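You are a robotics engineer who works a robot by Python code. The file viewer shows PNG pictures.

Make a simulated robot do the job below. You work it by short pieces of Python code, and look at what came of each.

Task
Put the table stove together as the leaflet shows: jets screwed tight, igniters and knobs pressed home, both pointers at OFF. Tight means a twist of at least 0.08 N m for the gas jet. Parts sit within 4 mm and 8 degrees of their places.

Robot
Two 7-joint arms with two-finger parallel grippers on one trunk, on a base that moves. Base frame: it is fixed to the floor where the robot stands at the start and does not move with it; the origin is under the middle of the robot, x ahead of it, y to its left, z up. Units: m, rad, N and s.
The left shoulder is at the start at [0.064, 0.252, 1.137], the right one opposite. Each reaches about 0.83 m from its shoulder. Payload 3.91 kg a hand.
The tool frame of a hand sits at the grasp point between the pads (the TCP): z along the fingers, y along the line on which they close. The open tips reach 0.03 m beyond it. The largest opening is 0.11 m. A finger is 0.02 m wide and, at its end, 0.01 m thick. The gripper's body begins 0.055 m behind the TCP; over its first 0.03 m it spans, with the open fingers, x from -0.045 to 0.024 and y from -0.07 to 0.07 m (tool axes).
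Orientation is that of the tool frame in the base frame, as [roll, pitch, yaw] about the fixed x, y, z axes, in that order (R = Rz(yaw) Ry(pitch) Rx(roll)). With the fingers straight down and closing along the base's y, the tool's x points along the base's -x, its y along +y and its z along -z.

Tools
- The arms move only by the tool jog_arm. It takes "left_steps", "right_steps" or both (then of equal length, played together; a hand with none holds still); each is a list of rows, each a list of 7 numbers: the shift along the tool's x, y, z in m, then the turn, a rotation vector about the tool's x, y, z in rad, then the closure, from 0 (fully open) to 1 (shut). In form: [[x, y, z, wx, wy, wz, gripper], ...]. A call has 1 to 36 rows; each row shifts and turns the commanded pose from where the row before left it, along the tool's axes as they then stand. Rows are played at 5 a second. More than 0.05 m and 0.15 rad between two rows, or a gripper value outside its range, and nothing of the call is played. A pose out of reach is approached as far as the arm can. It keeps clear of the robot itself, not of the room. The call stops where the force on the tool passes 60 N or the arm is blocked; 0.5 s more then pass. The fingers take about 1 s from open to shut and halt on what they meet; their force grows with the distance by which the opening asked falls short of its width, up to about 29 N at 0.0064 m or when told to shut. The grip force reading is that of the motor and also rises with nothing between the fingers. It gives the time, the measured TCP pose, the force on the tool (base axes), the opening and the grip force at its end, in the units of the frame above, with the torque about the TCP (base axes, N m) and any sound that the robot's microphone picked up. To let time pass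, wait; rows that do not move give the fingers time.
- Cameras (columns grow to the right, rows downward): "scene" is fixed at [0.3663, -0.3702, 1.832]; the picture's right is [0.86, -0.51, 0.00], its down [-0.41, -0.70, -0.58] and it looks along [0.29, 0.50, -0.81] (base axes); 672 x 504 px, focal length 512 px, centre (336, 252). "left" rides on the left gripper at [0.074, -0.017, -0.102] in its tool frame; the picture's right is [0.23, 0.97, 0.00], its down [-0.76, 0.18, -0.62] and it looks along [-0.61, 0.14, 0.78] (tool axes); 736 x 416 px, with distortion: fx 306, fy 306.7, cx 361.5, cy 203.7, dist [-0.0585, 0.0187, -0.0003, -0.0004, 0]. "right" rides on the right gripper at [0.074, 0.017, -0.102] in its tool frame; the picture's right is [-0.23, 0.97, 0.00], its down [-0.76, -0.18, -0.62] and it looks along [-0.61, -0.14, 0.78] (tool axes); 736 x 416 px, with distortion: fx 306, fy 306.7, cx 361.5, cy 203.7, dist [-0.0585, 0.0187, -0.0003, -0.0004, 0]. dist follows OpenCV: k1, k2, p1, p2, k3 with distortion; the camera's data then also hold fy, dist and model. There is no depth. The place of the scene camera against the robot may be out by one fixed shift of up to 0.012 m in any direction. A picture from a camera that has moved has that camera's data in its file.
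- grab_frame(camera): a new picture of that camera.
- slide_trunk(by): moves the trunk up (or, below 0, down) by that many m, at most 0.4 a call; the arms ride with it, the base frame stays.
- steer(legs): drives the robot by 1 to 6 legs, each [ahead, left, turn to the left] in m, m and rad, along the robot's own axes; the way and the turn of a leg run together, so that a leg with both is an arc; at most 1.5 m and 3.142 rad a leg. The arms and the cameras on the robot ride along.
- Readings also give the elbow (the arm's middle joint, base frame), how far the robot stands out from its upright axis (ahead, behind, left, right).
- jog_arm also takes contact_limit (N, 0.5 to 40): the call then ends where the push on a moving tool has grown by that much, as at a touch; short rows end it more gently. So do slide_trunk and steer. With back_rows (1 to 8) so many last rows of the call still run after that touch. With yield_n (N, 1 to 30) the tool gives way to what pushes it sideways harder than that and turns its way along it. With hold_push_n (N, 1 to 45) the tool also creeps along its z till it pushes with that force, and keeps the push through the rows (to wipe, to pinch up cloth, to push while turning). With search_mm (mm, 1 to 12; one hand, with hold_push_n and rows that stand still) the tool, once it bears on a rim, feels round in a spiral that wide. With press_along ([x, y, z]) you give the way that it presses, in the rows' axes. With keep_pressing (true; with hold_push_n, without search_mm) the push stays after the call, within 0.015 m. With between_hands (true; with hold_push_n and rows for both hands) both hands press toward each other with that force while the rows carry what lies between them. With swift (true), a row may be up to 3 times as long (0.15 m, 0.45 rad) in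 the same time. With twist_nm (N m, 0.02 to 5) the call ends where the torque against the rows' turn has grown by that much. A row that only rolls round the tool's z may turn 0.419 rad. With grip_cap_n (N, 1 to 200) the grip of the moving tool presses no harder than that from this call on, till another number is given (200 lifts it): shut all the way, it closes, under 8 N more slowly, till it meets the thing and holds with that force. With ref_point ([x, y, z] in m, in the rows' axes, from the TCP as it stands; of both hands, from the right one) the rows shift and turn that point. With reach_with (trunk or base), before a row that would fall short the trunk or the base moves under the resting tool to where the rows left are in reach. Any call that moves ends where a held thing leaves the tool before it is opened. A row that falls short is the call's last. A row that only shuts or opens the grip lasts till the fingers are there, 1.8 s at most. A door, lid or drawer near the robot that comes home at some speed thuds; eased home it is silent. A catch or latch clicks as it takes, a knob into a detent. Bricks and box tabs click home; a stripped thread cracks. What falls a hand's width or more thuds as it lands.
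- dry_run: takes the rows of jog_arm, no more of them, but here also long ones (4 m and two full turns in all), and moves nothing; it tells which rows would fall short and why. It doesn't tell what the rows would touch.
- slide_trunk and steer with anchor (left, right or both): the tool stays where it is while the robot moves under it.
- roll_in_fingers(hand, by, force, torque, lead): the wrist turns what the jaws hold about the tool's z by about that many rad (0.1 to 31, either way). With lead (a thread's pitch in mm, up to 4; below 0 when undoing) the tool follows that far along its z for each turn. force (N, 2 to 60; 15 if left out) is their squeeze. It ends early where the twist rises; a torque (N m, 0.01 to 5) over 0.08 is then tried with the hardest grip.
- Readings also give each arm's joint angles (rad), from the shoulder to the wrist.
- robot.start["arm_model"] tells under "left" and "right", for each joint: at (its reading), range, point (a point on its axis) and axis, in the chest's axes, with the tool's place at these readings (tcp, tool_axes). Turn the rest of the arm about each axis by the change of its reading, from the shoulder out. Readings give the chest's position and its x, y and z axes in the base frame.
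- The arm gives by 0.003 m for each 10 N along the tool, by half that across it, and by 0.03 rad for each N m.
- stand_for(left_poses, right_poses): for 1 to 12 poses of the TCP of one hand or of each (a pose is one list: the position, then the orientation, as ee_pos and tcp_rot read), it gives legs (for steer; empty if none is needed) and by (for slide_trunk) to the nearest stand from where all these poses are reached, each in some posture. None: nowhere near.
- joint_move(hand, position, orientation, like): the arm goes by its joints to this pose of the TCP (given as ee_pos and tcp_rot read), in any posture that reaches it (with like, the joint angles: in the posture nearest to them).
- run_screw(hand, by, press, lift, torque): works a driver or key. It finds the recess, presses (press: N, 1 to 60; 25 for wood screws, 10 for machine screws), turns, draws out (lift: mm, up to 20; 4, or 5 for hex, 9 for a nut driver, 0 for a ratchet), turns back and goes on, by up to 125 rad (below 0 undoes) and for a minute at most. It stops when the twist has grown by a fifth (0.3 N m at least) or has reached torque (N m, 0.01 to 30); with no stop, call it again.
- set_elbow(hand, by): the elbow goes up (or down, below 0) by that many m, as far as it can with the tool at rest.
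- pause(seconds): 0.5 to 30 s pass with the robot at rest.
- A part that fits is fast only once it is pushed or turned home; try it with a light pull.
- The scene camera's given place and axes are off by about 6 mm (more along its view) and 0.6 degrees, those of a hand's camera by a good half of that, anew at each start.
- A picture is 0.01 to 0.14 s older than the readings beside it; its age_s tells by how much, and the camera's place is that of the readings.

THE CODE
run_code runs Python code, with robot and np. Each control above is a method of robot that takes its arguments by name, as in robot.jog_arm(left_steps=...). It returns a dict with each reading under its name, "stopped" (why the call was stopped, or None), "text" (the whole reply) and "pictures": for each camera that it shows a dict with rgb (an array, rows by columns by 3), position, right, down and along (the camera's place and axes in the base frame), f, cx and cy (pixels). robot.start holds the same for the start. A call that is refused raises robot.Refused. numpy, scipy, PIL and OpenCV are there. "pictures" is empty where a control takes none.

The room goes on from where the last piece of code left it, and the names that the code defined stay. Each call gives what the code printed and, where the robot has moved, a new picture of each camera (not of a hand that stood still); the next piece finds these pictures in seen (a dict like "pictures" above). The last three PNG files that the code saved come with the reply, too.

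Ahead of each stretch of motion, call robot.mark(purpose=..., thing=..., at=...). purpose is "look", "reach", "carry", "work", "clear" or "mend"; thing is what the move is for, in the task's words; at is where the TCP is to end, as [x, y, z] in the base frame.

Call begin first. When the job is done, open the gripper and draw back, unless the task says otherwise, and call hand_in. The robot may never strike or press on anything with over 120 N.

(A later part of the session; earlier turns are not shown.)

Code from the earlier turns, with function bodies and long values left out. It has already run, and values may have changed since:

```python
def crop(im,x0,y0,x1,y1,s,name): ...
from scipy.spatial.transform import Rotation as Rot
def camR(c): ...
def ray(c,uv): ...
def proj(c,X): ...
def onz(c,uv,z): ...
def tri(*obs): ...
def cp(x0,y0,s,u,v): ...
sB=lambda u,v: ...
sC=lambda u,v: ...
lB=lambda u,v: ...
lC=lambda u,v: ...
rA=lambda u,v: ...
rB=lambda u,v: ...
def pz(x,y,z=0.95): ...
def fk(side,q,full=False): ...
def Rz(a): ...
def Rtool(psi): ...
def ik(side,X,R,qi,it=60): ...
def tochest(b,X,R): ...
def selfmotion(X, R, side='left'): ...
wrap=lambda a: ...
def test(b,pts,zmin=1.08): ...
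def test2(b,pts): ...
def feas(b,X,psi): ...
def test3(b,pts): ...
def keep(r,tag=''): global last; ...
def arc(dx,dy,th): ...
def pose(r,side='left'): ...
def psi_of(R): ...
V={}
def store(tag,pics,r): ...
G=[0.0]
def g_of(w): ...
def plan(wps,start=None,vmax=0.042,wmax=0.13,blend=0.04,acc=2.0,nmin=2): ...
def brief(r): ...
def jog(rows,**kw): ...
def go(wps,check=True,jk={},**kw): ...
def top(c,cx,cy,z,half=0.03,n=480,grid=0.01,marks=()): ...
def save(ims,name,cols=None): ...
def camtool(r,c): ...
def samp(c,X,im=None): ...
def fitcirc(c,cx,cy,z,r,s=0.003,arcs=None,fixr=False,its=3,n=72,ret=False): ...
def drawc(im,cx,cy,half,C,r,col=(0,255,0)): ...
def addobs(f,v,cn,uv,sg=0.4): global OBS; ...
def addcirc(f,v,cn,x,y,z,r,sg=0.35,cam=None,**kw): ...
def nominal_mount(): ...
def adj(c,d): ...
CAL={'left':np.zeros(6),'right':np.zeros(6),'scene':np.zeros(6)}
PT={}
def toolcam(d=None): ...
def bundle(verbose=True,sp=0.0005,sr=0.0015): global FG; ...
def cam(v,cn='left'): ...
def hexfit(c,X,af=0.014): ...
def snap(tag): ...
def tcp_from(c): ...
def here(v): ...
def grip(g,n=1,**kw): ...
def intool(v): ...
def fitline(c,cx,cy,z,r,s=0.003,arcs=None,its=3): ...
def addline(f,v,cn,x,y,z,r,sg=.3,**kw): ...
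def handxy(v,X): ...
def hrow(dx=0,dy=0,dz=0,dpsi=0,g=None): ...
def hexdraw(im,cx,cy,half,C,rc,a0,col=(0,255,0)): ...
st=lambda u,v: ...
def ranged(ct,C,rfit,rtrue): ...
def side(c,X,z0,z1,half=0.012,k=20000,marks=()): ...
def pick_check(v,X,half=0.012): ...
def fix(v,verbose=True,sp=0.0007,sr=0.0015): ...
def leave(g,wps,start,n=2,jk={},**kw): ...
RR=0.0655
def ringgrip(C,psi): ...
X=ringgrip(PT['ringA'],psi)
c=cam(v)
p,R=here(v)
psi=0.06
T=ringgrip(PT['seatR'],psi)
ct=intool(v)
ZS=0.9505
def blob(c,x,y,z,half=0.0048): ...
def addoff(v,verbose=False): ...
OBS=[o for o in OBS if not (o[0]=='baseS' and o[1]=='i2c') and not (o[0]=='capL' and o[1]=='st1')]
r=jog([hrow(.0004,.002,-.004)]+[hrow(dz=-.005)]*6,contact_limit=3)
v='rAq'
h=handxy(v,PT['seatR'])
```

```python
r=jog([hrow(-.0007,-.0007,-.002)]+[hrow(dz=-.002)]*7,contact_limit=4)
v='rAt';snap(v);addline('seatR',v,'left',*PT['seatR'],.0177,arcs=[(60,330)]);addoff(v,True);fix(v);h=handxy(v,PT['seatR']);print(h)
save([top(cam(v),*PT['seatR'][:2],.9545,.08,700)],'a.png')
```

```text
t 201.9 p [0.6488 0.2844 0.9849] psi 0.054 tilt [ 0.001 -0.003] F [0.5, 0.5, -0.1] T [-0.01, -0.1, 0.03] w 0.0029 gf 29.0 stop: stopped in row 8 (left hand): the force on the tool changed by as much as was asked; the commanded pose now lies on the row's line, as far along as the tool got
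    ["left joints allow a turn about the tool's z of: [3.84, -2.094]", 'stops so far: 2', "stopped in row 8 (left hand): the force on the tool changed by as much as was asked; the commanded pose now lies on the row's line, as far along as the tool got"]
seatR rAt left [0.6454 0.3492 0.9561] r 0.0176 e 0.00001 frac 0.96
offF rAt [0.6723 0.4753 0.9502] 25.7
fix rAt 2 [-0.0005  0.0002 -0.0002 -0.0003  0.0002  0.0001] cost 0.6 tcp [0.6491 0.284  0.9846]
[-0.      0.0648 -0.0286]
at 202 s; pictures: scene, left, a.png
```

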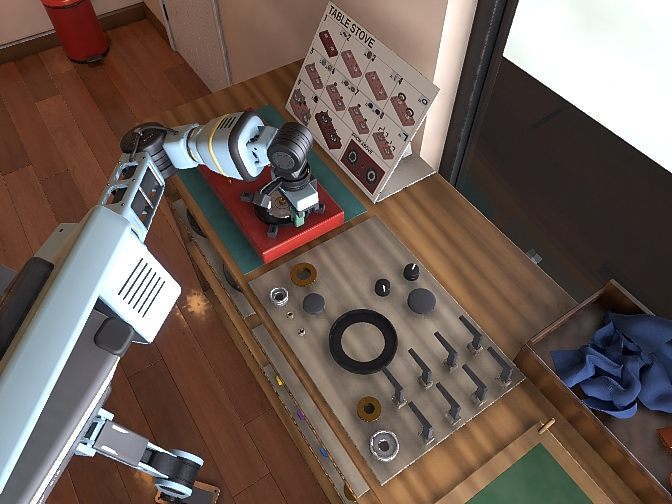

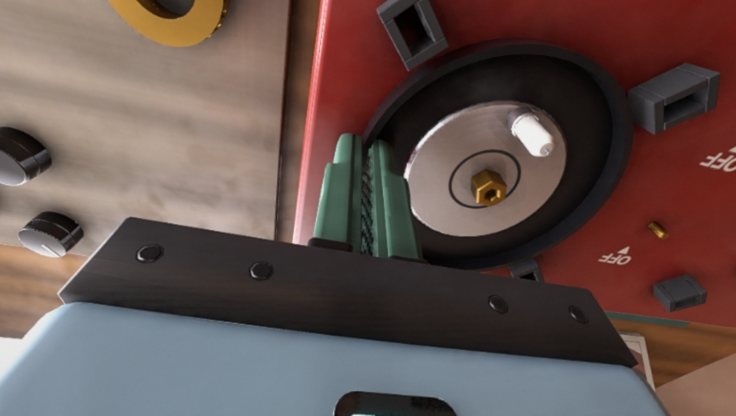

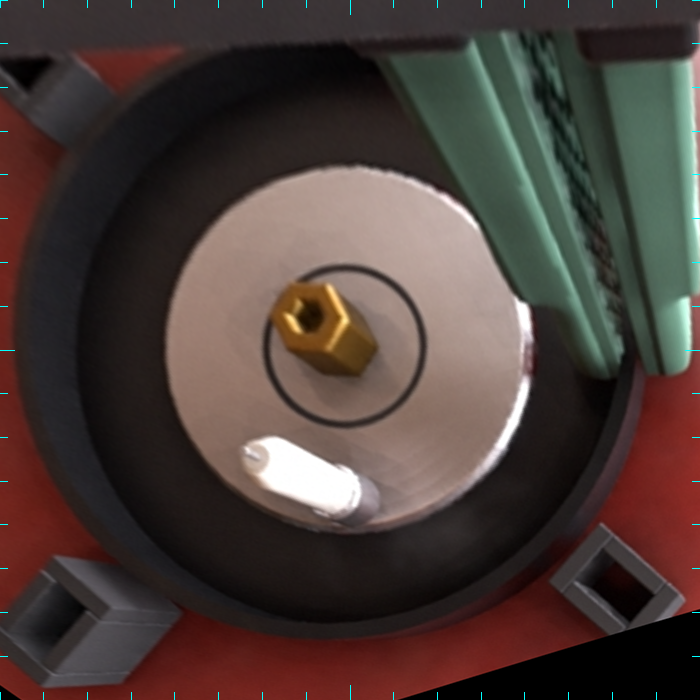

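```python
gR=g_of(0.019)
robot.mark(purpose='clear',thing='drip ring',at=[0.649,0.284,1.03])
r=grip(gR);snap('rAo');p,R=here('rAt')
psi=-0.785;X=ringgrip(PT['ringB'],psi)
robot.mark(purpose='reach',thing='drip ring',at=[X[0],X[1],0.968])
r=go([((p[0],p[1],1.035),None,None),((X[0],X[1]+.01,1.02),psi,None),((X[0],X[1],0.968),psi,None)],start=(p,R))
v='rBh';snap(v);c=cam(v)
addcirc('ringB',v,'left',*PT['ringB'],.0425,s=.003,cam=c);addcirc('crownS',v,'left',*PT['crownS'],.0094,s=.002,cam=c);fix(v)
h=handxy(v,PT['ringB']);print(h)
save([drawc(top(intool(v),0.0,.05,h[2]+.0085,.09,700),0,.05,.09,h,.0675),top(cam('rAo'),*PT['seatR'][:2],.9545,.08,700)],'a.png')
```

```text
t 202.5 p [0.6488 0.2843 0.9849] psi 0.054 tilt [ 0.001 -0.003] F [-0.3, -1.2, -0.9] T [-0.01, -0.01, 0.0] w 0.0191 gf 0.0 stop: None
    ["left joints allow a turn about the tool's z of: [3.84, -2.094]", 'stops so far: 2']
t 205.6 p [ 0.5911 -0.0616  0.9699] psi -0.777 tilt [0.001 0.007] F [-0.4, 1.0, -0.2] T [-0.02, 0.04, 0.0] w 0.0191 gf 0.1 stop: None
    ["left joints allow a turn about the tool's z of: [3.84, -2.094]", 'stops so far: 2']
ringB rBh left [ 0.6367 -0.0155  0.9103] r 0.0430 e 0.00009 frac 0.81
crownS rBh left [ 0.5725 -0.1372  0.9231] r 0.0095 e 0.00010 frac 1.00
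fix rBh 2 [ 0.0002 -0.0015 -0.0003  0.001   0.0003 -0.0007] cost 3.0 tcp [ 0.5911 -0.0621  0.9692]
[-0.0023  0.0647 -0.0587]
at 206 s; pictures: scene, left, a.png
```

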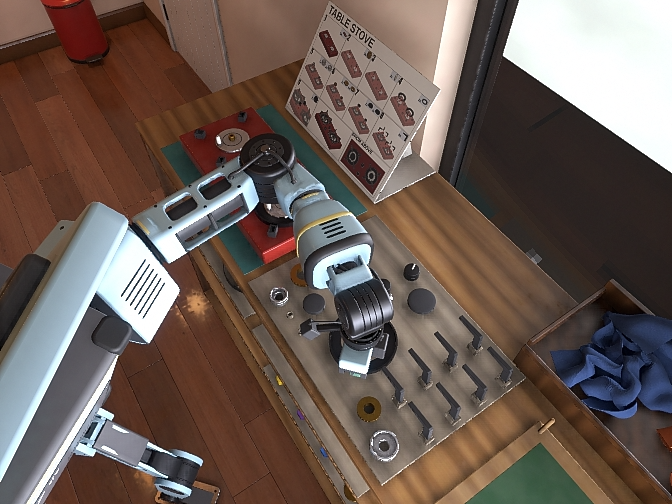

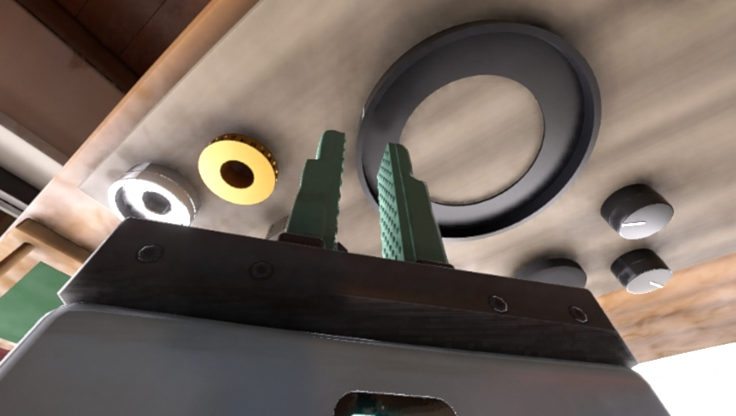

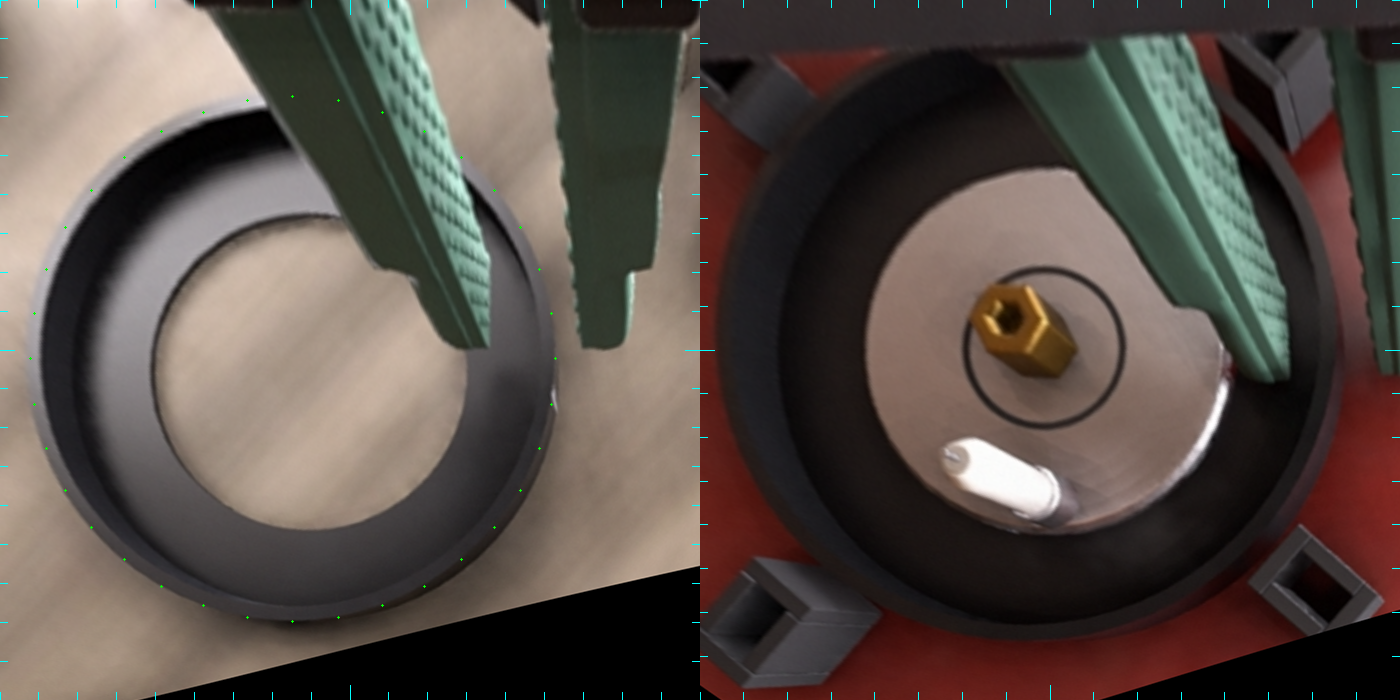

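```python
r=go([((X[0],X[1],0.955),psi,None),((X[0],X[1],0.9432),psi,None)],start=here('rBh'),vmax=0.012,jk=dict(contact_limit=4))
v='rBg';snap(v);c=cam(v)
addcirc('ringB',v,'left',*PT['ringB'],.0425,s=.003,cam=c);addcirc('crownS',v,'left',*PT['crownS'],.0094,s=.002,cam=c);fix(v)
h=handxy(v,PT['ringB']);print(h)
assert abs(r['left_ft_force'][2])<3 and abs(h[1]-RR)<.003 and h[2]>-0.0345
r=grip(1.0);snap('rBc')
assert 0.001<r['left_gripper_width']<0.008
HB=fitcirc(intool('rBc'),0,RR,h[2],.0425,s=.004);print(HB)
p,R=here(v);psi=0.06;T=ringgrip(PT['seatL'],psi)
robot.mark(purpose='carry',thing='drip ring',at=[T[0],T[1],1.032])
r=go([((p[0],p[1],1.05),None,None),((0.63,0.2,1.06),-0.35,None),((T[0],T[1],1.055),psi,None),((T[0],T[1],1.032),psi,None)],start=(p,R),vmax=0.038,blend=0.03)
v='rBp';snap(v);ct=intool(v)
print(fitcirc(ct,0,RR,h[2],.0425,s=.004),fitcirc(ct,0,RR,h[2]+.0085,.0675,s=.003,arcs=[(20,170)]))
addline('seatL',v,'left',*PT['seatL'],.0235,arcs=[(60,330)]);addoff(v,True);fix(v);print(handxy(v,PT['seatL']))
save([top(intool('rBc'),0.0,.06,h[2],.08,700),top(ct,0.0,.06,h[2],.08,700)],'a.png')
```

```text
t 207.1 p [ 0.5867 -0.0597  0.9434] psi -0.787 tilt [-0.002 -0.003] F [0.3, -0.3, 0.0] T [0.0, 0.03, 0.01] w 0.0191 gf 0.0 stop: None
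    ["left joints allow a turn about the tool's z of: [3.84, -2.094]", 'stops so far: 2']
ringB rBg left [ 0.6352 -0.0138  0.9103] r 0.0425 e 0.00010 frac 0.85
crownS rBg left [ 0.5717 -0.1345  0.9231] r 0.0095 e 0.00008 frac 1.00
fix rBg 2 [-0.0008  0.     -0.0005  0.     -0.0006 -0.0007] cost 1.6 tcp [ 0.5876 -0.0605  0.9435]
[ 0.0002  0.0658 -0.033 ]
t 207.6 p [ 0.5867 -0.0596  0.9433] psi -0.787 tilt [-0.002 -0.003] F [0.6, -0.3, 0.6] T [0.01, 0.01, 0.06] w 0.0033 gf 28.8 stop: None
    ["left joints allow a turn about the tool's z of: [3.84, -2.094]", 'stops so far: 2']
(array([ 0.001 ,  0.0652, -0.033 ]), 0.04262417916874267, 0.00013954159678331024, 0.9027777777777778)
t 212.1 p [0.6316 0.5337 1.0311] psi 0.058 tilt [0.001 0.001] F [0.3, 0.0, -1.2] T [-0.06, 0.01, 0.0] w 0.0033 gf 28.2 stop: None
    ["left joints allow a turn about the tool's z of: [3.142, -2.793]", 'stops so far: 2']
(array([-0.0001,  0.0641, -0.033 ]), 0.04171502390303931, 0.0002930050661509691, 0.6527777777777778) (array([-0.0004,  0.0632, -0.0245]), 0.06648926779573602, 0.00015692382916623893, 0.9)
seatL rBp left [0.63   0.5985 0.9561] r 0.0232 e 0.00005 frac 0.89
offF rBp [0.6718 0.4766 0.9502] 26.9
fix rBp 2 [-0.0005  0.0006 -0.0004 -0.0004 -0.0006  0.0003] cost 1.4 tcp [0.6317 0.5338 1.0312]
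[ 0.003   0.0645 -0.0752]
at 212 s; pictures: scene, left, a.png
```

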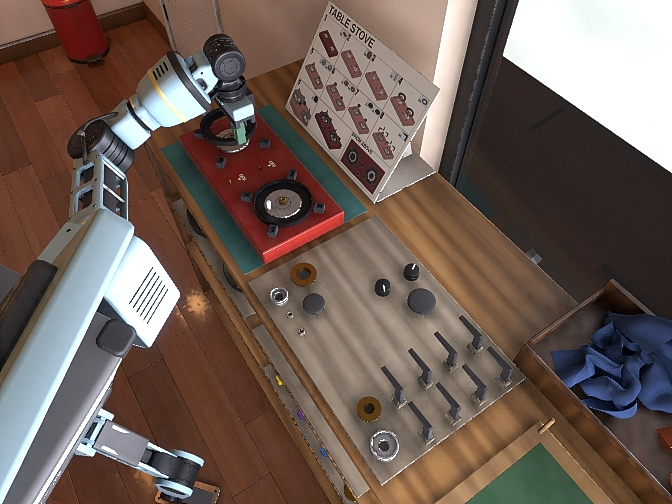

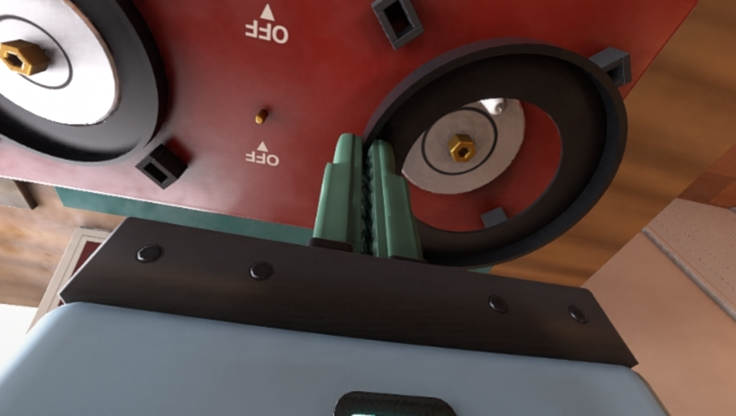

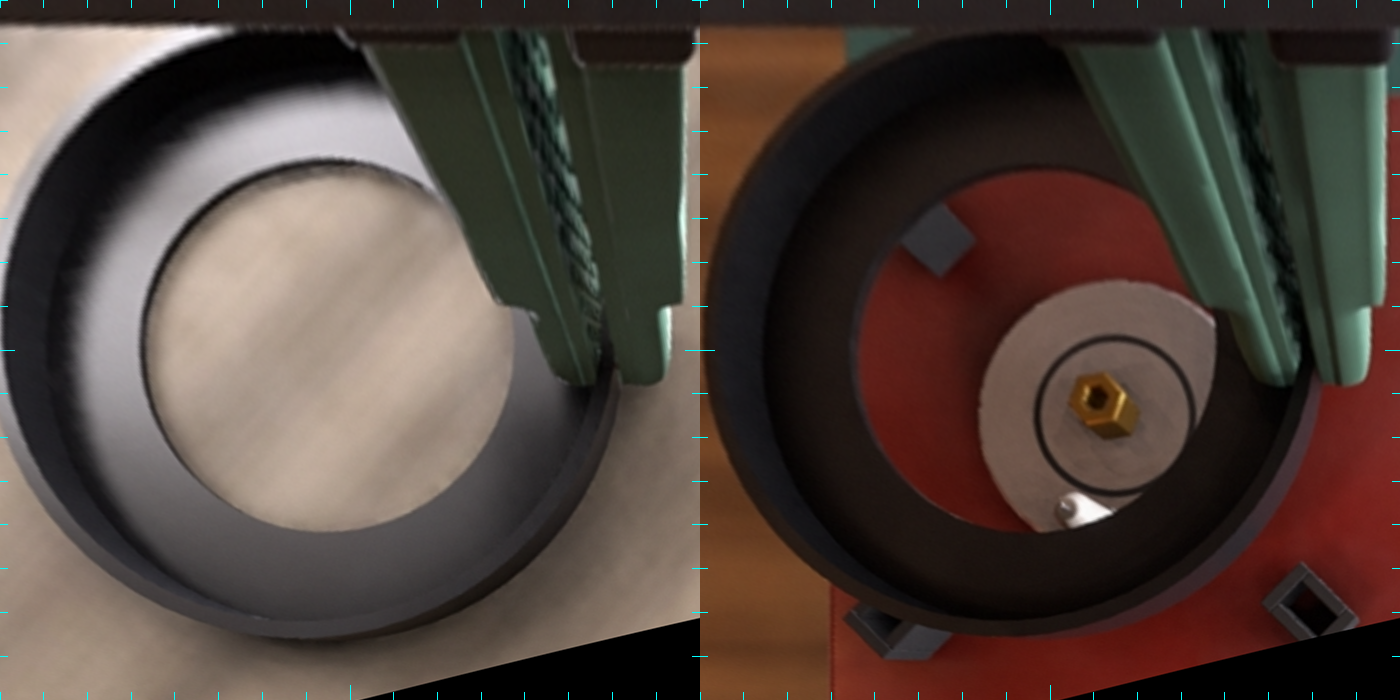

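```python
robot.mark(purpose='carry',thing='drip ring',at=[0.634,0.534,0.986])
r=jog([hrow(.0022,-.0003,-.004)]+[hrow(dz=-.005)]*5+[hrow(dz=-.003)],contact_limit=3)
v='rBq';snap(v);addline('seatL',v,'left',*PT['seatL'],.0235,arcs=[(60,330)]);addoff(v,True);fix(v);h=handxy(v,PT['seatL']);print(h)
d=h[:2]-np.array([.0005,.0648]);print(d)
assert not r['stopped'] and np.abs(d).max()<0.0025
r=jog([hrow(.7*d[0],.7*d[1],-.002)]+[hrow(dz=-.002)]*8,contact_limit=4)
v='rBt';snap(v);addline('seatL',v,'left',*PT['seatL'],.0235,arcs=[(60,330)]);addoff(v,True);fix(v);h=handxy(v,PT['seatL']);print(h)
save([top(cam(v),*PT['seatL'][:2],.9545,.08,700)],'a.png')
```

```text
t 214.0 p [0.6348 0.5344 1.0001] psi 0.058 tilt [0.001 0.001] F [0.3, 0.4, -1.0] T [-0.06, -0.04, 0.02] w 0.0033 gf 28.7 stop: None
    ["left joints allow a turn about the tool's z of: [3.142, -2.793]", 'stops so far: 2']
seatL rBq left [0.6312 0.5983 0.9561] r 0.0233 e 0.00006 frac 1.00
offF rBq [0.6731 0.4756 0.9502] 26.7
fix rBq 2 [ 0.0002 -0.0002 -0.0002  0.0002  0.0001  0.0002] cost 0.2 tcp [0.6344 0.535  1.0005]
[ 0.0002  0.0636 -0.0444]
[-0.0003 -0.0012]
t 216.3 p [0.6341 0.5338 0.9857] psi 0.060 tilt [ 0.003 -0.003] F [-0.6, -0.2, -0.2] T [-0.01, -0.06, 0.09] w 0.0033 gf 29.5 stop: stopped in row 9 (left hand): the force on the tool changed by as much as was asked; the commanded pose now lies on the row's line, as far along as the tool got
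    ["left joints allow a turn about the tool's z of: [3.142, -2.793]", 'stops so far: 2', "stopped in row 9 (left hand): the force on the tool changed by as much as was asked; the commanded pose now lies on the row's line, as far along as the tool got"]
seatL rBt left [0.6318 0.5982 0.9561] r 0.0235 e 0.00008 frac 1.00
offF rBt [0.6738 0.4744 0.9502] 26.9
offN rBt [0.5933 0.4699 0.9502] 28.8
fix rBt 3 [ 0.0009 -0.0005  0.0007  0.0003  0.0007  0.    ] cost 1.7 tcp [0.6346 0.5331 0.9862]
[ 0.0001  0.0654 -0.0303]
at 216 s; pictures: scene, left, a.png
```

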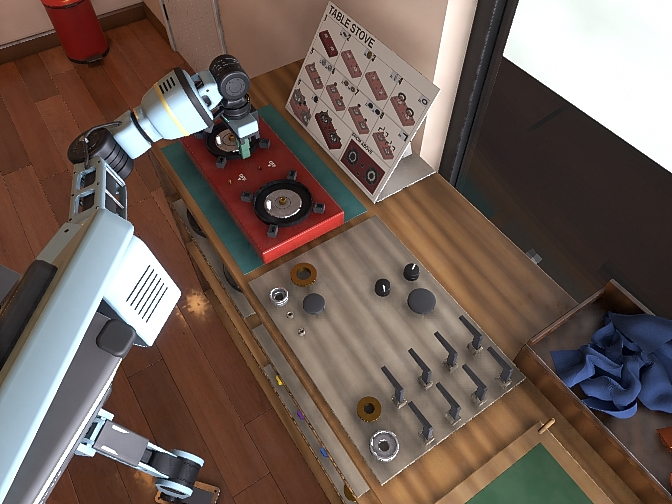

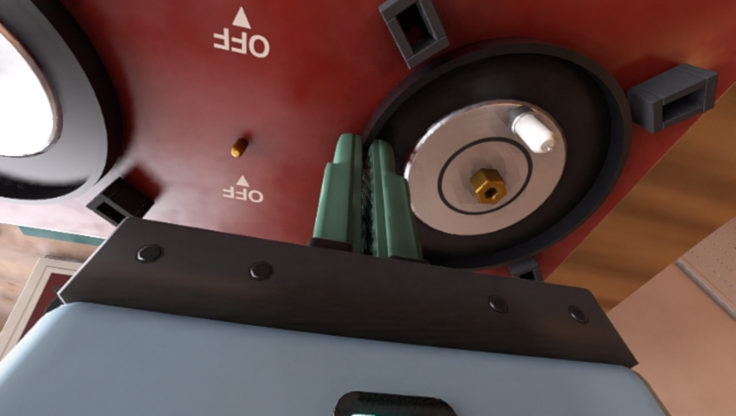

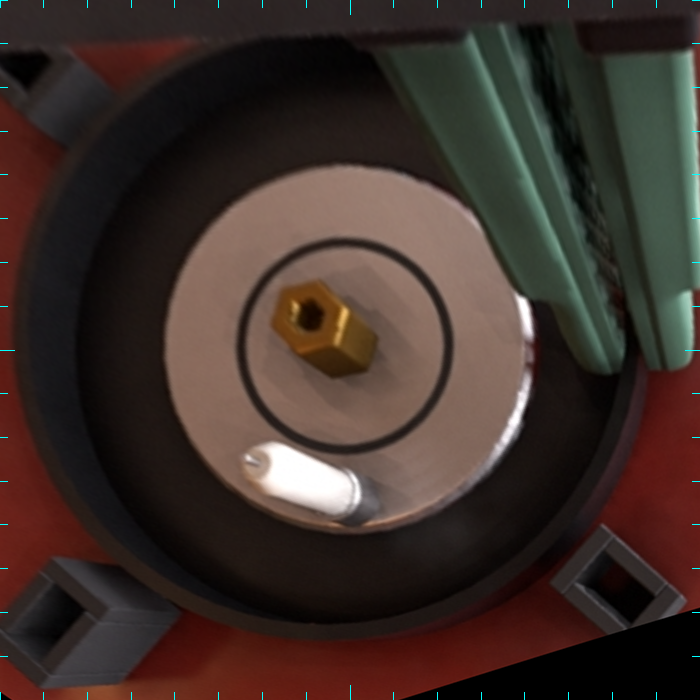

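```python
RC=[Rtool(0.059)]
def jog(rows,**kw):
    r=keep(robot.jog_arm(left_steps=rows,**kw));G[0]=rows[-1][6];brief(r)
    Rm=pose(r)[1];turned=any(abs(x)>0 for row in rows for x in row[3:6])
    if r['stopped'] and ('measured' in r['stopped'] or turned): RC[0]=Rm
    else:
        R=RC[0]
        for row in rows: R=R@Rot.from_rotvec(row[3:6]).as_matrix()
        e=Rot.from_matrix(Rm@R.T).as_rotvec()
        RC[0]=Rot.from_rotvec(e*(0.25 if turned else 0.05) if np.linalg.norm(e)<0.03 else e).as_matrix()@R
    return r
def st_(v): return here(v)[0],RC[0]
LM={'baseS':(.0188,None),'crownL':(.0156,None),'crownS':(.0095,None),'baseL':(.0249,None)}
def inview(c,X,m=25):
    q=(np.array(X)-c['position'])@camR(c).T
    if q[2]<0.03: return False
    u,v=proj(c,X)
    return m<u<736-m and m<v<416-m and not (60<u<640 and v>205+(u-130)*0.155-m/2)
def marks(v,names):
    c=cam(v)
    for k in names:
        if inview(c,PT[k]):
            C,rr,e,fr=fitcirc(c,*PT[k],LM[k][0],s=.002);ok=fr>0.6 and abs(rr/LM[k][0]-1)<0.045 and np.linalg.norm(C-PT[k])<0.004
            print('  ',k,C-PT[k],'r %.4f fr %.2f'%(rr,fr),ok)
            if ok: addobs(k,v,'left',proj(c,C),.35)
robot.mark(purpose='clear',thing='drip ring',at=[0.634,0.534,1.03])
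r=grip(gR);snap('rBo');p=here('rBt')[0]
X=PT['baseS'];psi=-0.4
robot.mark(purpose='reach',thing='small burner base',at=[X[0],X[1],0.972])
r=go([((p[0],p[1],1.04),None,None),((0.58,0.27,1.04),-0.2,g_of(.049)),((X[0],X[1]+.005,1.02),psi,None),((X[0],X[1],0.972),psi,None)],start=(p,RC[0]))
v='bSh';snap(v);marks(v,['baseS','crownL','crownS']);fix(v);h=handxy(v,X);print(h)
save([drawc(top(intool(v),0,0,h[2],.04,600),0,0,.04,h,.019),top(cam('rBo'),*PT['seatL'][:2],.9545,.08,600)],'a.png')
```

```text
t 216.9 p [0.6354 0.5322 0.9852] psi 0.059 tilt [-0.004  0.003] F [0.5, -0.7, -0.2] T [-0.02, 0.0, -0.01] w 0.019 gf 0.0 stop: None
    ["left joints allow a turn about the tool's z of: [3.142, -2.793]", 'stops so far: 2']
t 220.1 p [0.5386 0.1552 0.9739] psi -0.395 tilt [0.003 0.001] F [0.0, 0.8, 0.2] T [0.04, 0.0, 0.0] w 0.0488 gf 0.1 stop: None
    ["left joints allow a turn about the tool's z of: [4.014, -1.92]", 'stops so far: 2']
   baseS [ 0.0009 -0.0009  0.    ] r 0.0189 fr 0.99 True
   crownL [0.0011 0.     0.    ] r 0.0162 fr 0.62 True
fix bSh 2 [ 0.0004 -0.0007  0.0001  0.0005 -0.0001  0.0005] cost 2.7 tcp [0.5394 0.1545 0.9738]
[-0.0035  0.0001 -0.0481]
at 220 s; pictures: scene, left, a.png
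```

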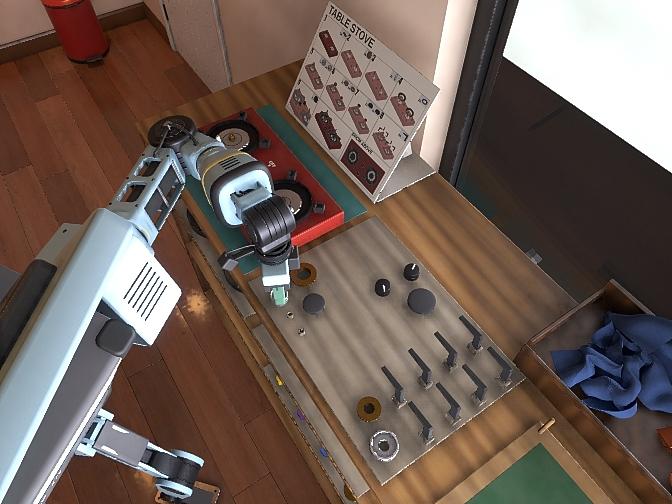

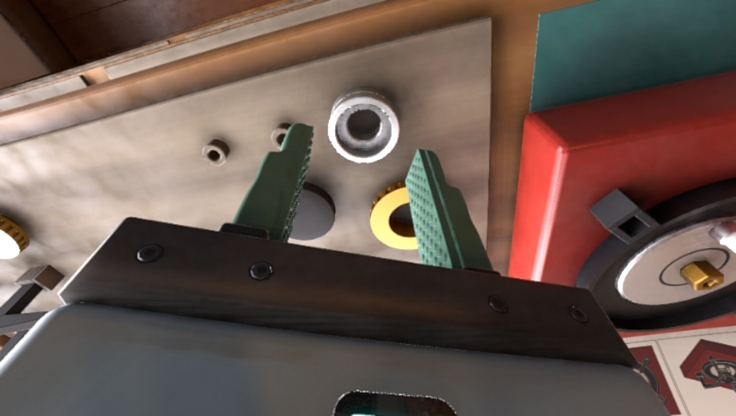

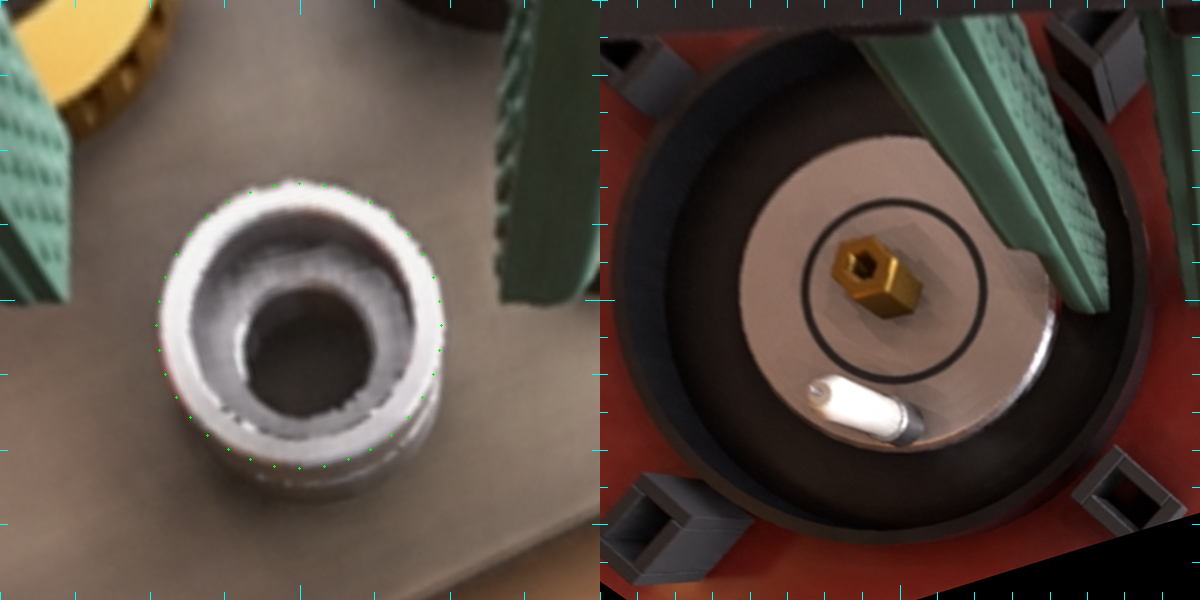

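```python
r=jog([hrow(.7*h[0],.7*h[1],-.008),hrow(dz=-.012),hrow(dz=-.007),hrow(dz=-.003)])
v='bSg';snap(v);marks(v,['baseS','crownL','crownS']);fix(v);h=handxy(v,X);print(h)
assert not r['stopped'] and abs(r['left_ft_force'][2])<3 and np.abs(h[:2]).max()<.003
r=grip(1.0);snap('bSc')
assert 0.033<r['left_gripper_width']<0.041
print(fitcirc(intool('bSc'),h[0],0,h[2],.0188,s=.002,arcs=[(-60,50),(130,240)]));HZ=h[2]
p=here(v)[0];T=PT['seatR']
robot.mark(purpose='carry',thing='small burner base',at=[T[0],T[1],1.025])
r=go([((p[0],p[1],1.045),None,None),((T[0],T[1],1.05),0.06,None),((T[0],T[1],1.025),0.06,None)],start=(p,RC[0]),blend=0.03)
v='bSp';snap(v);ct=intool(v)
print(fitcirc(ct,h[0],0,h[2],.0188,s=.002,arcs=[(-60,50),(130,240)]))
addoff(v,True);marks(v,['crownL']);addline('seatL',v,'left',*PT['seatL'],.0235,arcs=[(-200,20)]);fix(v);print(handxy(v,PT['seatR']))
save([top(intool('bSc'),0,0,h[2],.04,600),top(ct,0,0,h[2],.04,600)],'a.png')
```

```text
t 221.2 p [0.5351 0.1556 0.9432] psi -0.395 tilt [0.003 0.001] F [-0.3, 0.0, 0.1] T [-0.02, 0.01, 0.0] w 0.0488 gf 0.1 stop: None
    ["left joints allow a turn about the tool's z of: [4.014, -1.92]", 'stops so far: 2']
   baseS [0.0005 0.0016 0.    ] r 0.0189 fr 1.00 True
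fix bSg 1 [-0.0014 -0.0001 -0.      0.0001 -0.0007 -0.0001] cost 2.0 tcp [0.5349 0.1562 0.9438]
[ 0.0011  0.0003 -0.0181]
t 222.2 p [0.5351 0.1557 0.9432] psi -0.395 tilt [0.003 0.001] F [-0.6, -0.6, -0.8] T [0.01, 0.01, -0.01] w 0.0369 gf 28.9 stop: None
    ["left joints allow a turn about the tool's z of: [4.014, -1.92]", 'stops so far: 2']
(array([ 0.0011, -0.0002, -0.0181]), 0.018937749265577366, 0.00016102423234673306, 0.9772727272727273)
t 224.6 p [0.6456 0.3495 1.0208] psi 0.063 tilt [0.001 0.005] F [-0.1, -0.2, -0.6] T [0.02, 0.03, 0.04] w 0.0369 gf 29.2 stop: None
    ["left joints allow a turn about the tool's z of: [3.665, -2.269]", 'stops so far: 2']
(array([ 0.0011,  0.0001, -0.0181]), 0.019208990674694067, 8.946730875435994e-05, 0.8863636363636364)
offF bSp [0.6726 0.4757 0.9502] 26.3
offN bSp [0.593  0.4711 0.9502] 28.4
seatL bSp left [0.6309 0.5982 0.9561] r 0.0233 e 0.00005 frac 0.95
fix bSp 3 [-0.0001 -0.     -0.0002 -0.      0.0001  0.0002] cost 0.2 tcp [0.645  0.3495 1.0213]
[ 0.001  -0.0008 -0.0652]
at 225 s; pictures: scene, left, a.png
```

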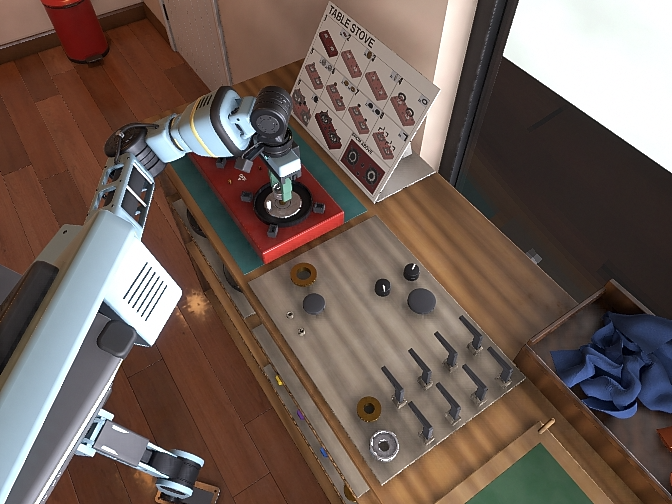

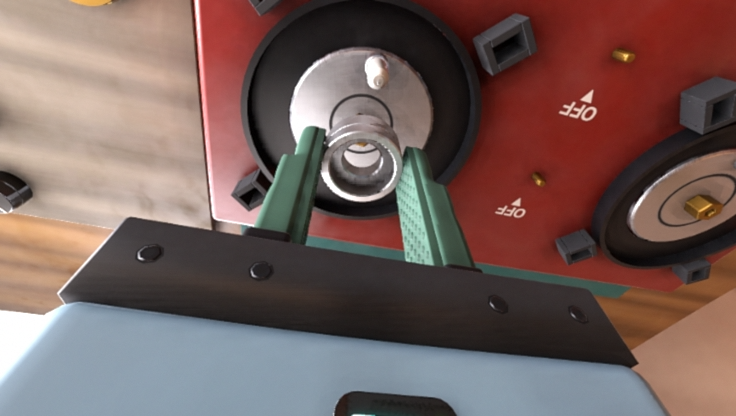

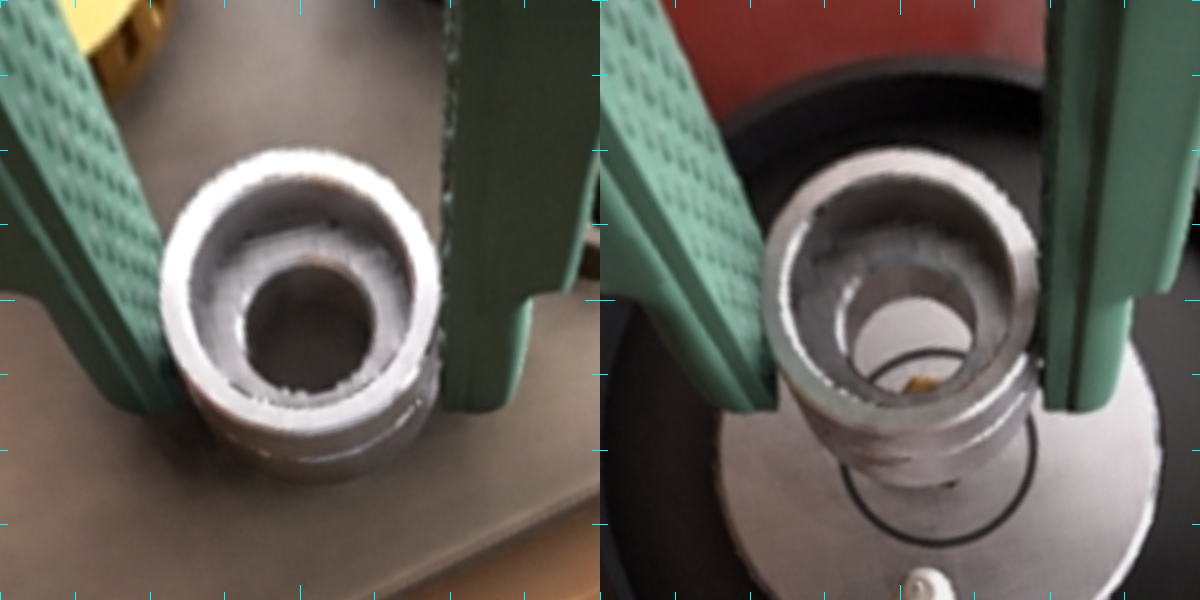

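```python
robot.mark(purpose='carry',thing='small burner base',at=[0.645,0.349,0.9915])
r=jog([hrow(-.0001,-.0006,-.005),hrow(dz=-.005),hrow(dz=-.005)]+[hrow(dz=-.003)]*4+[hrow(dz=-.002)]*4,contact_limit=4)
v='bSt';snap(v);addoff(v,True);fix(v);h=handxy(v,PT['seatR']);print(h)
crop(V[v]['left']['rgb'],250,50,480,230,5,'a.png')
```

```text
t 227.4 p [0.645  0.35   0.9908] psi 0.063 tilt [0.001 0.003] F [0.5, 0.5, 0.2] T [0.02, -0.04, -0.03] w 0.0369 gf 29.0 stop: stopped in row 11 (left hand): the force on the tool changed by as much as was asked; the commanded pose now lies on the row's line, as far along as the tool got
    ["left joints allow a turn about the tool's z of: [3.665, -2.269]", 'stops so far: 2', "stopped in row 11 (left hand): the force on the tool changed by as much as was asked; the commanded pose now lies on the row's line, as far along as the tool got"]
offF bSt [0.6744 0.4765 0.9502] 26.9
offN bSt [0.5937 0.472  0.9502] 29.2
fix bSt 2 [ 0.0002 -0.0009  0.0002  0.0006  0.0002 -0.0006] cost 1.5 tcp [0.6451 0.3491 0.9916]
[ 0.0008 -0.0005 -0.0355]
at 227 s; pictures: scene, left, a.png
```

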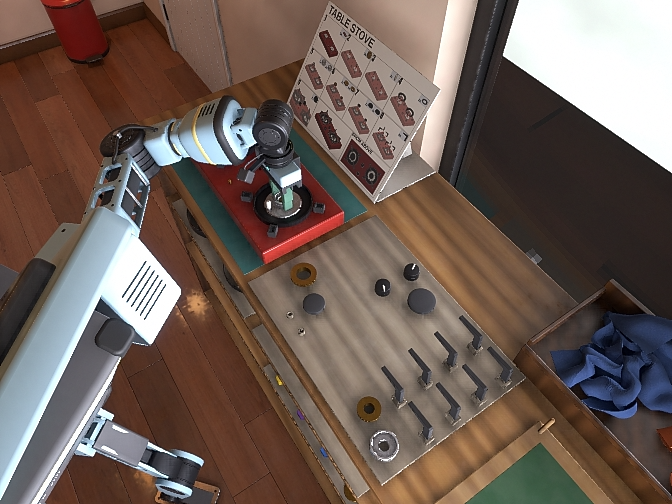

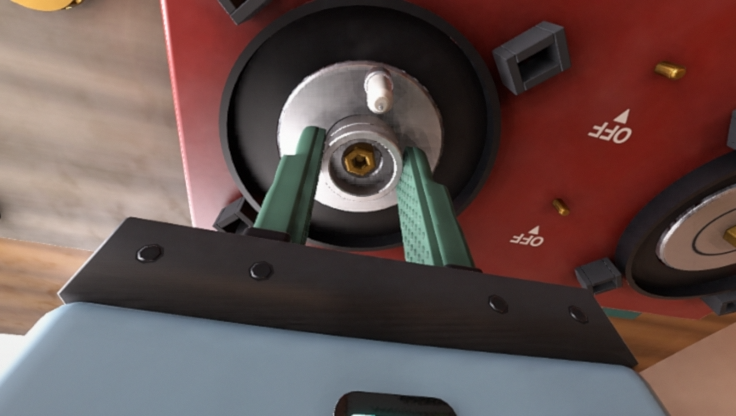

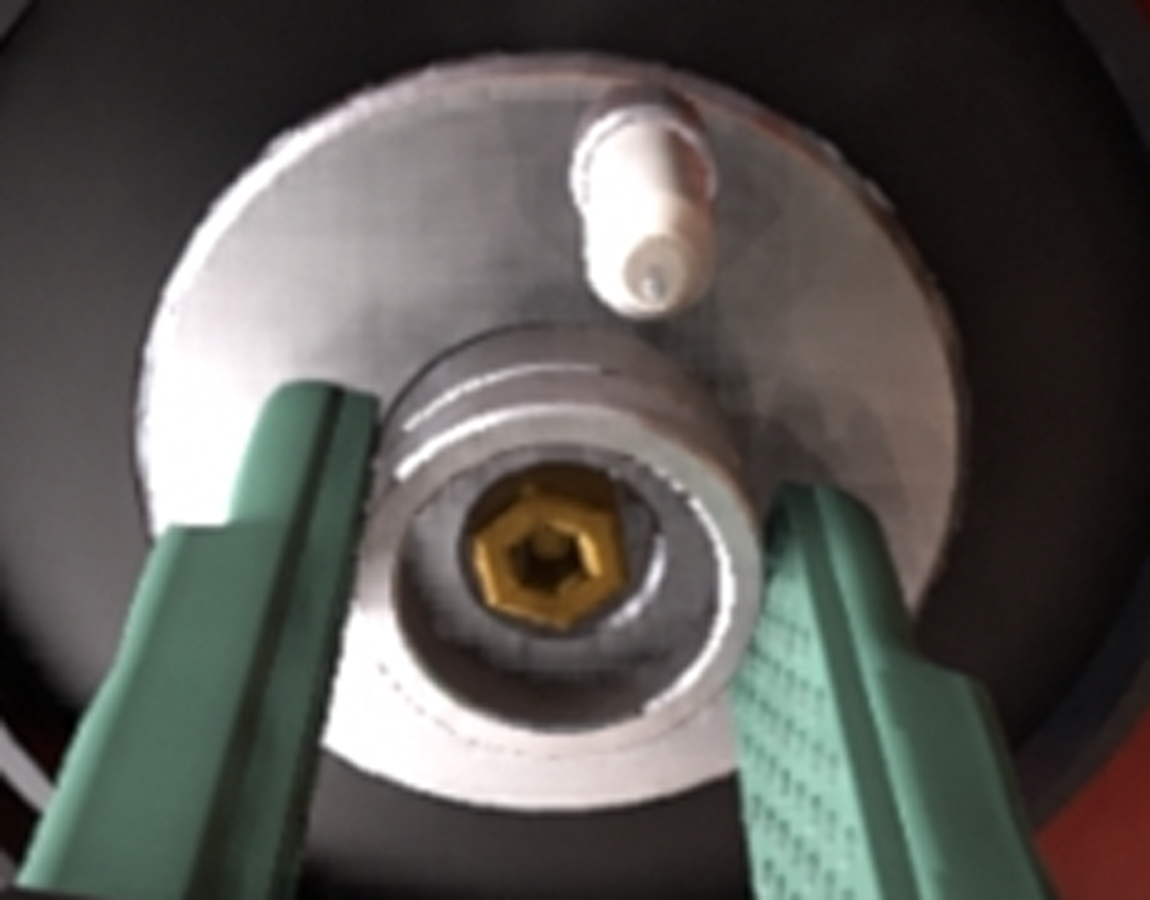

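```python
robot.mark(purpose='clear',thing='small burner base',at=[0.645,0.349,1.04])
r=grip(g_of(.05));v='bSo';snap(v);addoff(v);fix(v);p=here(v)[0]
print('base on stove',fitcirc(cam(v),*PT['seatR'][:2],.9738,.0189,s=.002,arcs=[(120,240),(-60,60)]),fitcirc(cam(v),*PT['seatR'][:2],.9738,.015,s=.0015))
X=PT['baseL'];psi=-0.8
robot.mark(purpose='reach',thing='large burner base',at=[X[0],X[1],0.972])
r=go([((p[0],p[1],1.045),None,None),((0.58,0.0,1.04),-0.5,g_of(.061)),((X[0],X[1]+.005,1.02),psi,None),((X[0],X[1],0.972),psi,None)],start=(p,RC[0]))
v='bLh';snap(v);marks(v,['baseL','crownS']);fix(v);h=handxy(v,X);print(h,r['left_joint angles'])
save([drawc(top(intool(v),0,0,h[2],.04,600),0,0,.04,h,.025),top(cam('bSo'),*PT['seatR'][:2],.9738,.04,600)],'a.png')
```

```text
t 228.1 p [0.645  0.35   0.9908] psi 0.063 tilt [0.001 0.005] F [0.2, 0.1, -0.3] T [0.03, -0.01, -0.04] w 0.05 gf 0.1 stop: None
    ["left joints allow a turn about the tool's z of: [3.665, -2.269]", 'stops so far: 2']
fix bSo 2 [ 0.0002 -0.0008  0.0002  0.0006  0.0002 -0.0005] cost 1.3 tcp [0.6451 0.3491 0.9915]
base on stove (array([0.6456, 0.3489, 0.9738]), 0.018768728399773817, 0.000222657469237348, 0.7916666666666666) (array([0.6459, 0.3488, 0.9738]), 0.015145320855525115, 0.0001593914719079702, 0.9027777777777778)
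t 232.1 p [ 0.5598 -0.2016  0.9724] psi -0.804 tilt [0.    0.001] F [0.7, 0.2, 0.3] T [0.0, -0.02, 0.01] w 0.0612 gf 0.1 stop: None
    ["left joints allow a turn about the tool's z of: [3.84, -2.094]", 'stops so far: 2']
   baseL [ 0.0011 -0.0004  0.    ] r 0.0247 fr 0.97 True
   crownS [ 0.0015 -0.0003  0.    ] r 0.0097 fr 0.97 True
fix bLh 2 [-0.0002 -0.001  -0.0003  0.0006 -0.     -0.0005] cost 1.7 tcp [ 0.5601 -0.2025  0.9715]
[-0.0004 -0.0002 -0.0456] [-0.906, 2.51, 1.379, 1.541, 1.728, -1.499, 0.927]
at 232 s; pictures: scene, left, a.png
```

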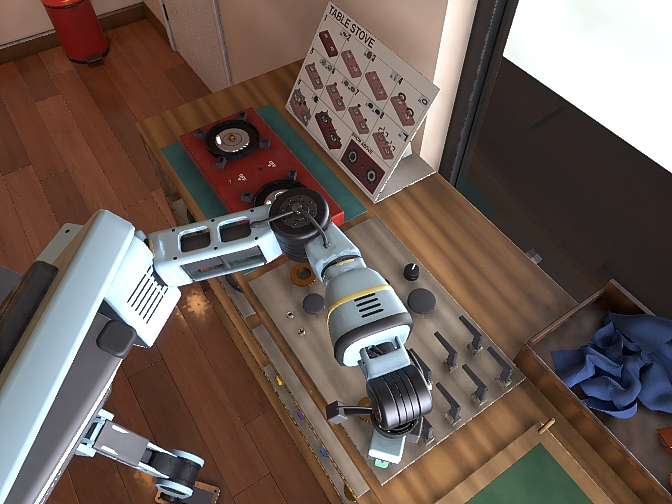

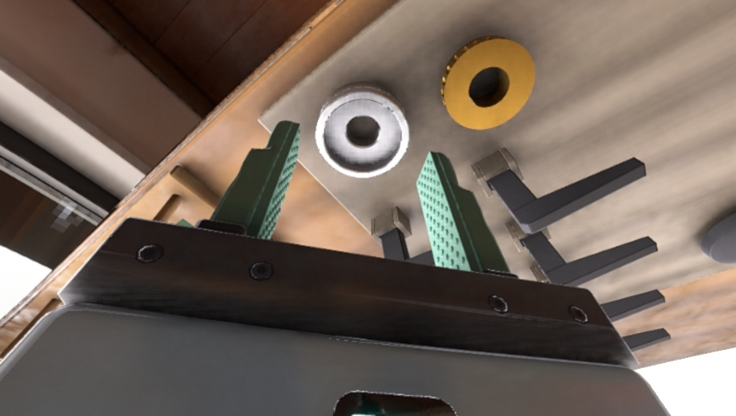

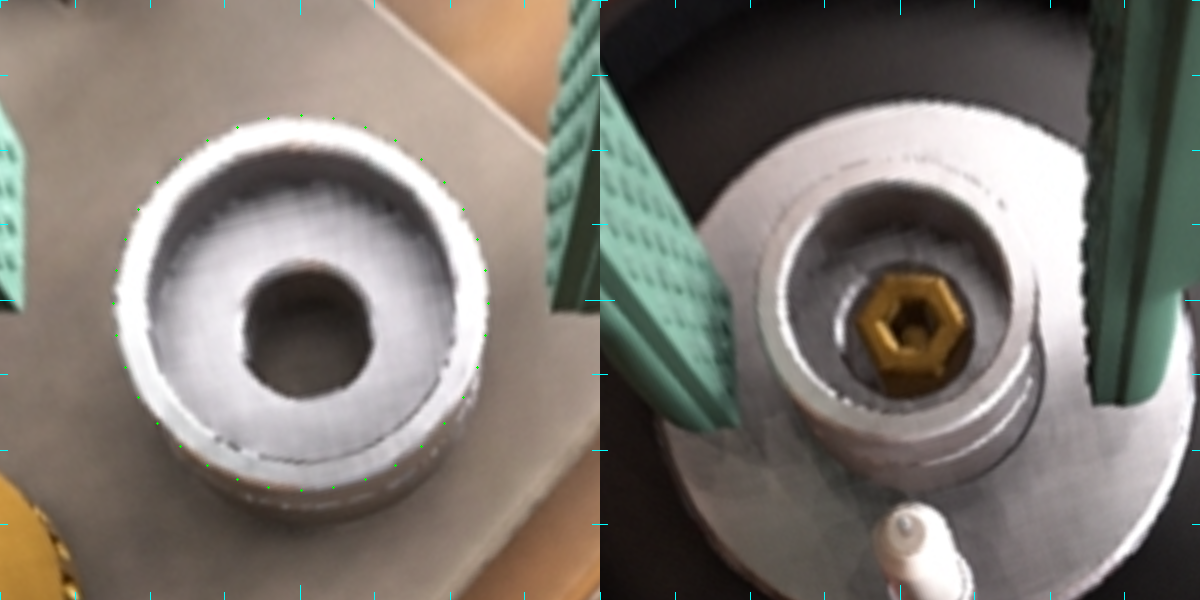

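```python
r=jog([hrow(.7*h[0],.7*h[1],-.008),hrow(dz=-.011),hrow(dz=-.006),hrow(dz=-.003)])
v='bLg';snap(v);marks(v,['baseL','crownS']);fix(v);h=handxy(v,X);print(h)
assert not r['stopped'] and abs(r['left_ft_force'][2])<3 and np.abs(h[:2]).max()<.003
r=grip(1.0);snap('bLc')
assert 0.045<r['left_gripper_width']<0.053
print(fitcirc(intool('bLc'),h[0],0,h[2],.0249,s=.002,arcs=[(-60,50),(130,240)]));HZ=h[2]
p=here(v)[0];T=PT['seatL']
robot.mark(purpose='carry',thing='large burner base',at=[T[0],T[1],1.025])
r=go([((p[0],p[1],1.05),None,None),((0.62,0.2,1.06),-0.35,None),((T[0],T[1],1.055),0.06,None),((T[0],T[1],1.025),0.06,None)],start=(p,RC[0]),blend=0.035)
v='bLp';snap(v);ct=intool(v)
print(fitcirc(ct,h[0],0,h[2],.0249,s=.002,arcs=[(-60,50),(130,240)]))
addoff(v,True);addline('seatL',v,'left',*PT['seatL'],.0235,arcs=[(135,225)]);fix(v);print(handxy(v,PT['seatL']))
save([top(intool('bLc'),0,0,h[2],.04,600),top(ct,0,0,h[2],.04,600)],'a.png')
```

```text
t 233.3 p [ 0.5613 -0.2033  0.9433] psi -0.804 tilt [0.    0.001] F [-0.4, 0.9, 0.0] T [0.01, -0.01, -0.01] w 0.0612 gf 0.1 stop: None
    ["left joints allow a turn about the tool's z of: [3.84, -2.094]", 'stops so far: 2']
   baseL [ 0.0014 -0.0003  0.    ] r 0.0246 fr 0.94 True
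   crownS [ 0.0014 -0.0002  0.    ] r 0.0097 fr 1.00 True
fix bLg 2 [-0.0004 -0.001  -0.0005  0.0006 -0.0002 -0.0001] cost 1.6 tcp [ 0.5604 -0.2022  0.9435]
[-0.0004 -0.0005 -0.0176]
t 234.2 p [ 0.5614 -0.2033  0.9433] psi -0.804 tilt [ 0.002 -0.   ] F [0.0, -0.1, 0.8] T [0.01, -0.02, -0.02] w 0.0488 gf 28.6 stop: None
    ["left joints allow a turn about the tool's z of: [3.84, -2.094]", 'stops so far: 2']
(array([-0.0006, -0.0001, -0.0176]), 0.024701102006512432, 0.0001356235344220063, 0.9545454545454546)
t 239.6 p [0.6302 0.6005 1.0254] psi 0.063 tilt [-0.002 -0.001] F [-0.5, -0.4, 0.0] T [0.0, -0.03, -0.02] w 0.0488 gf 28.9 stop: None
    ["left joints allow a turn about the tool's z of: [2.793, -3.142]", 'stops so far: 2']
(array([-0.0004, -0.0003, -0.0176]), 0.025015556425583643, 7.694681218622414e-05, 0.9318181818181818)
offF bLp [0.673  0.4753 0.9502] 26.7
seatL bLp left [0.6317 0.598  0.9561] r 0.0237 e 0.00014 frac 0.89
fix bLp 2 [ 0.0006 -0.0002 -0.0003  0.0002  0.0004 -0.0004] cost 1.0 tcp [0.6301 0.5996 1.0254]
[ 0.0009 -0.001  -0.0693]
at 240 s; pictures: scene, left, a.png
```

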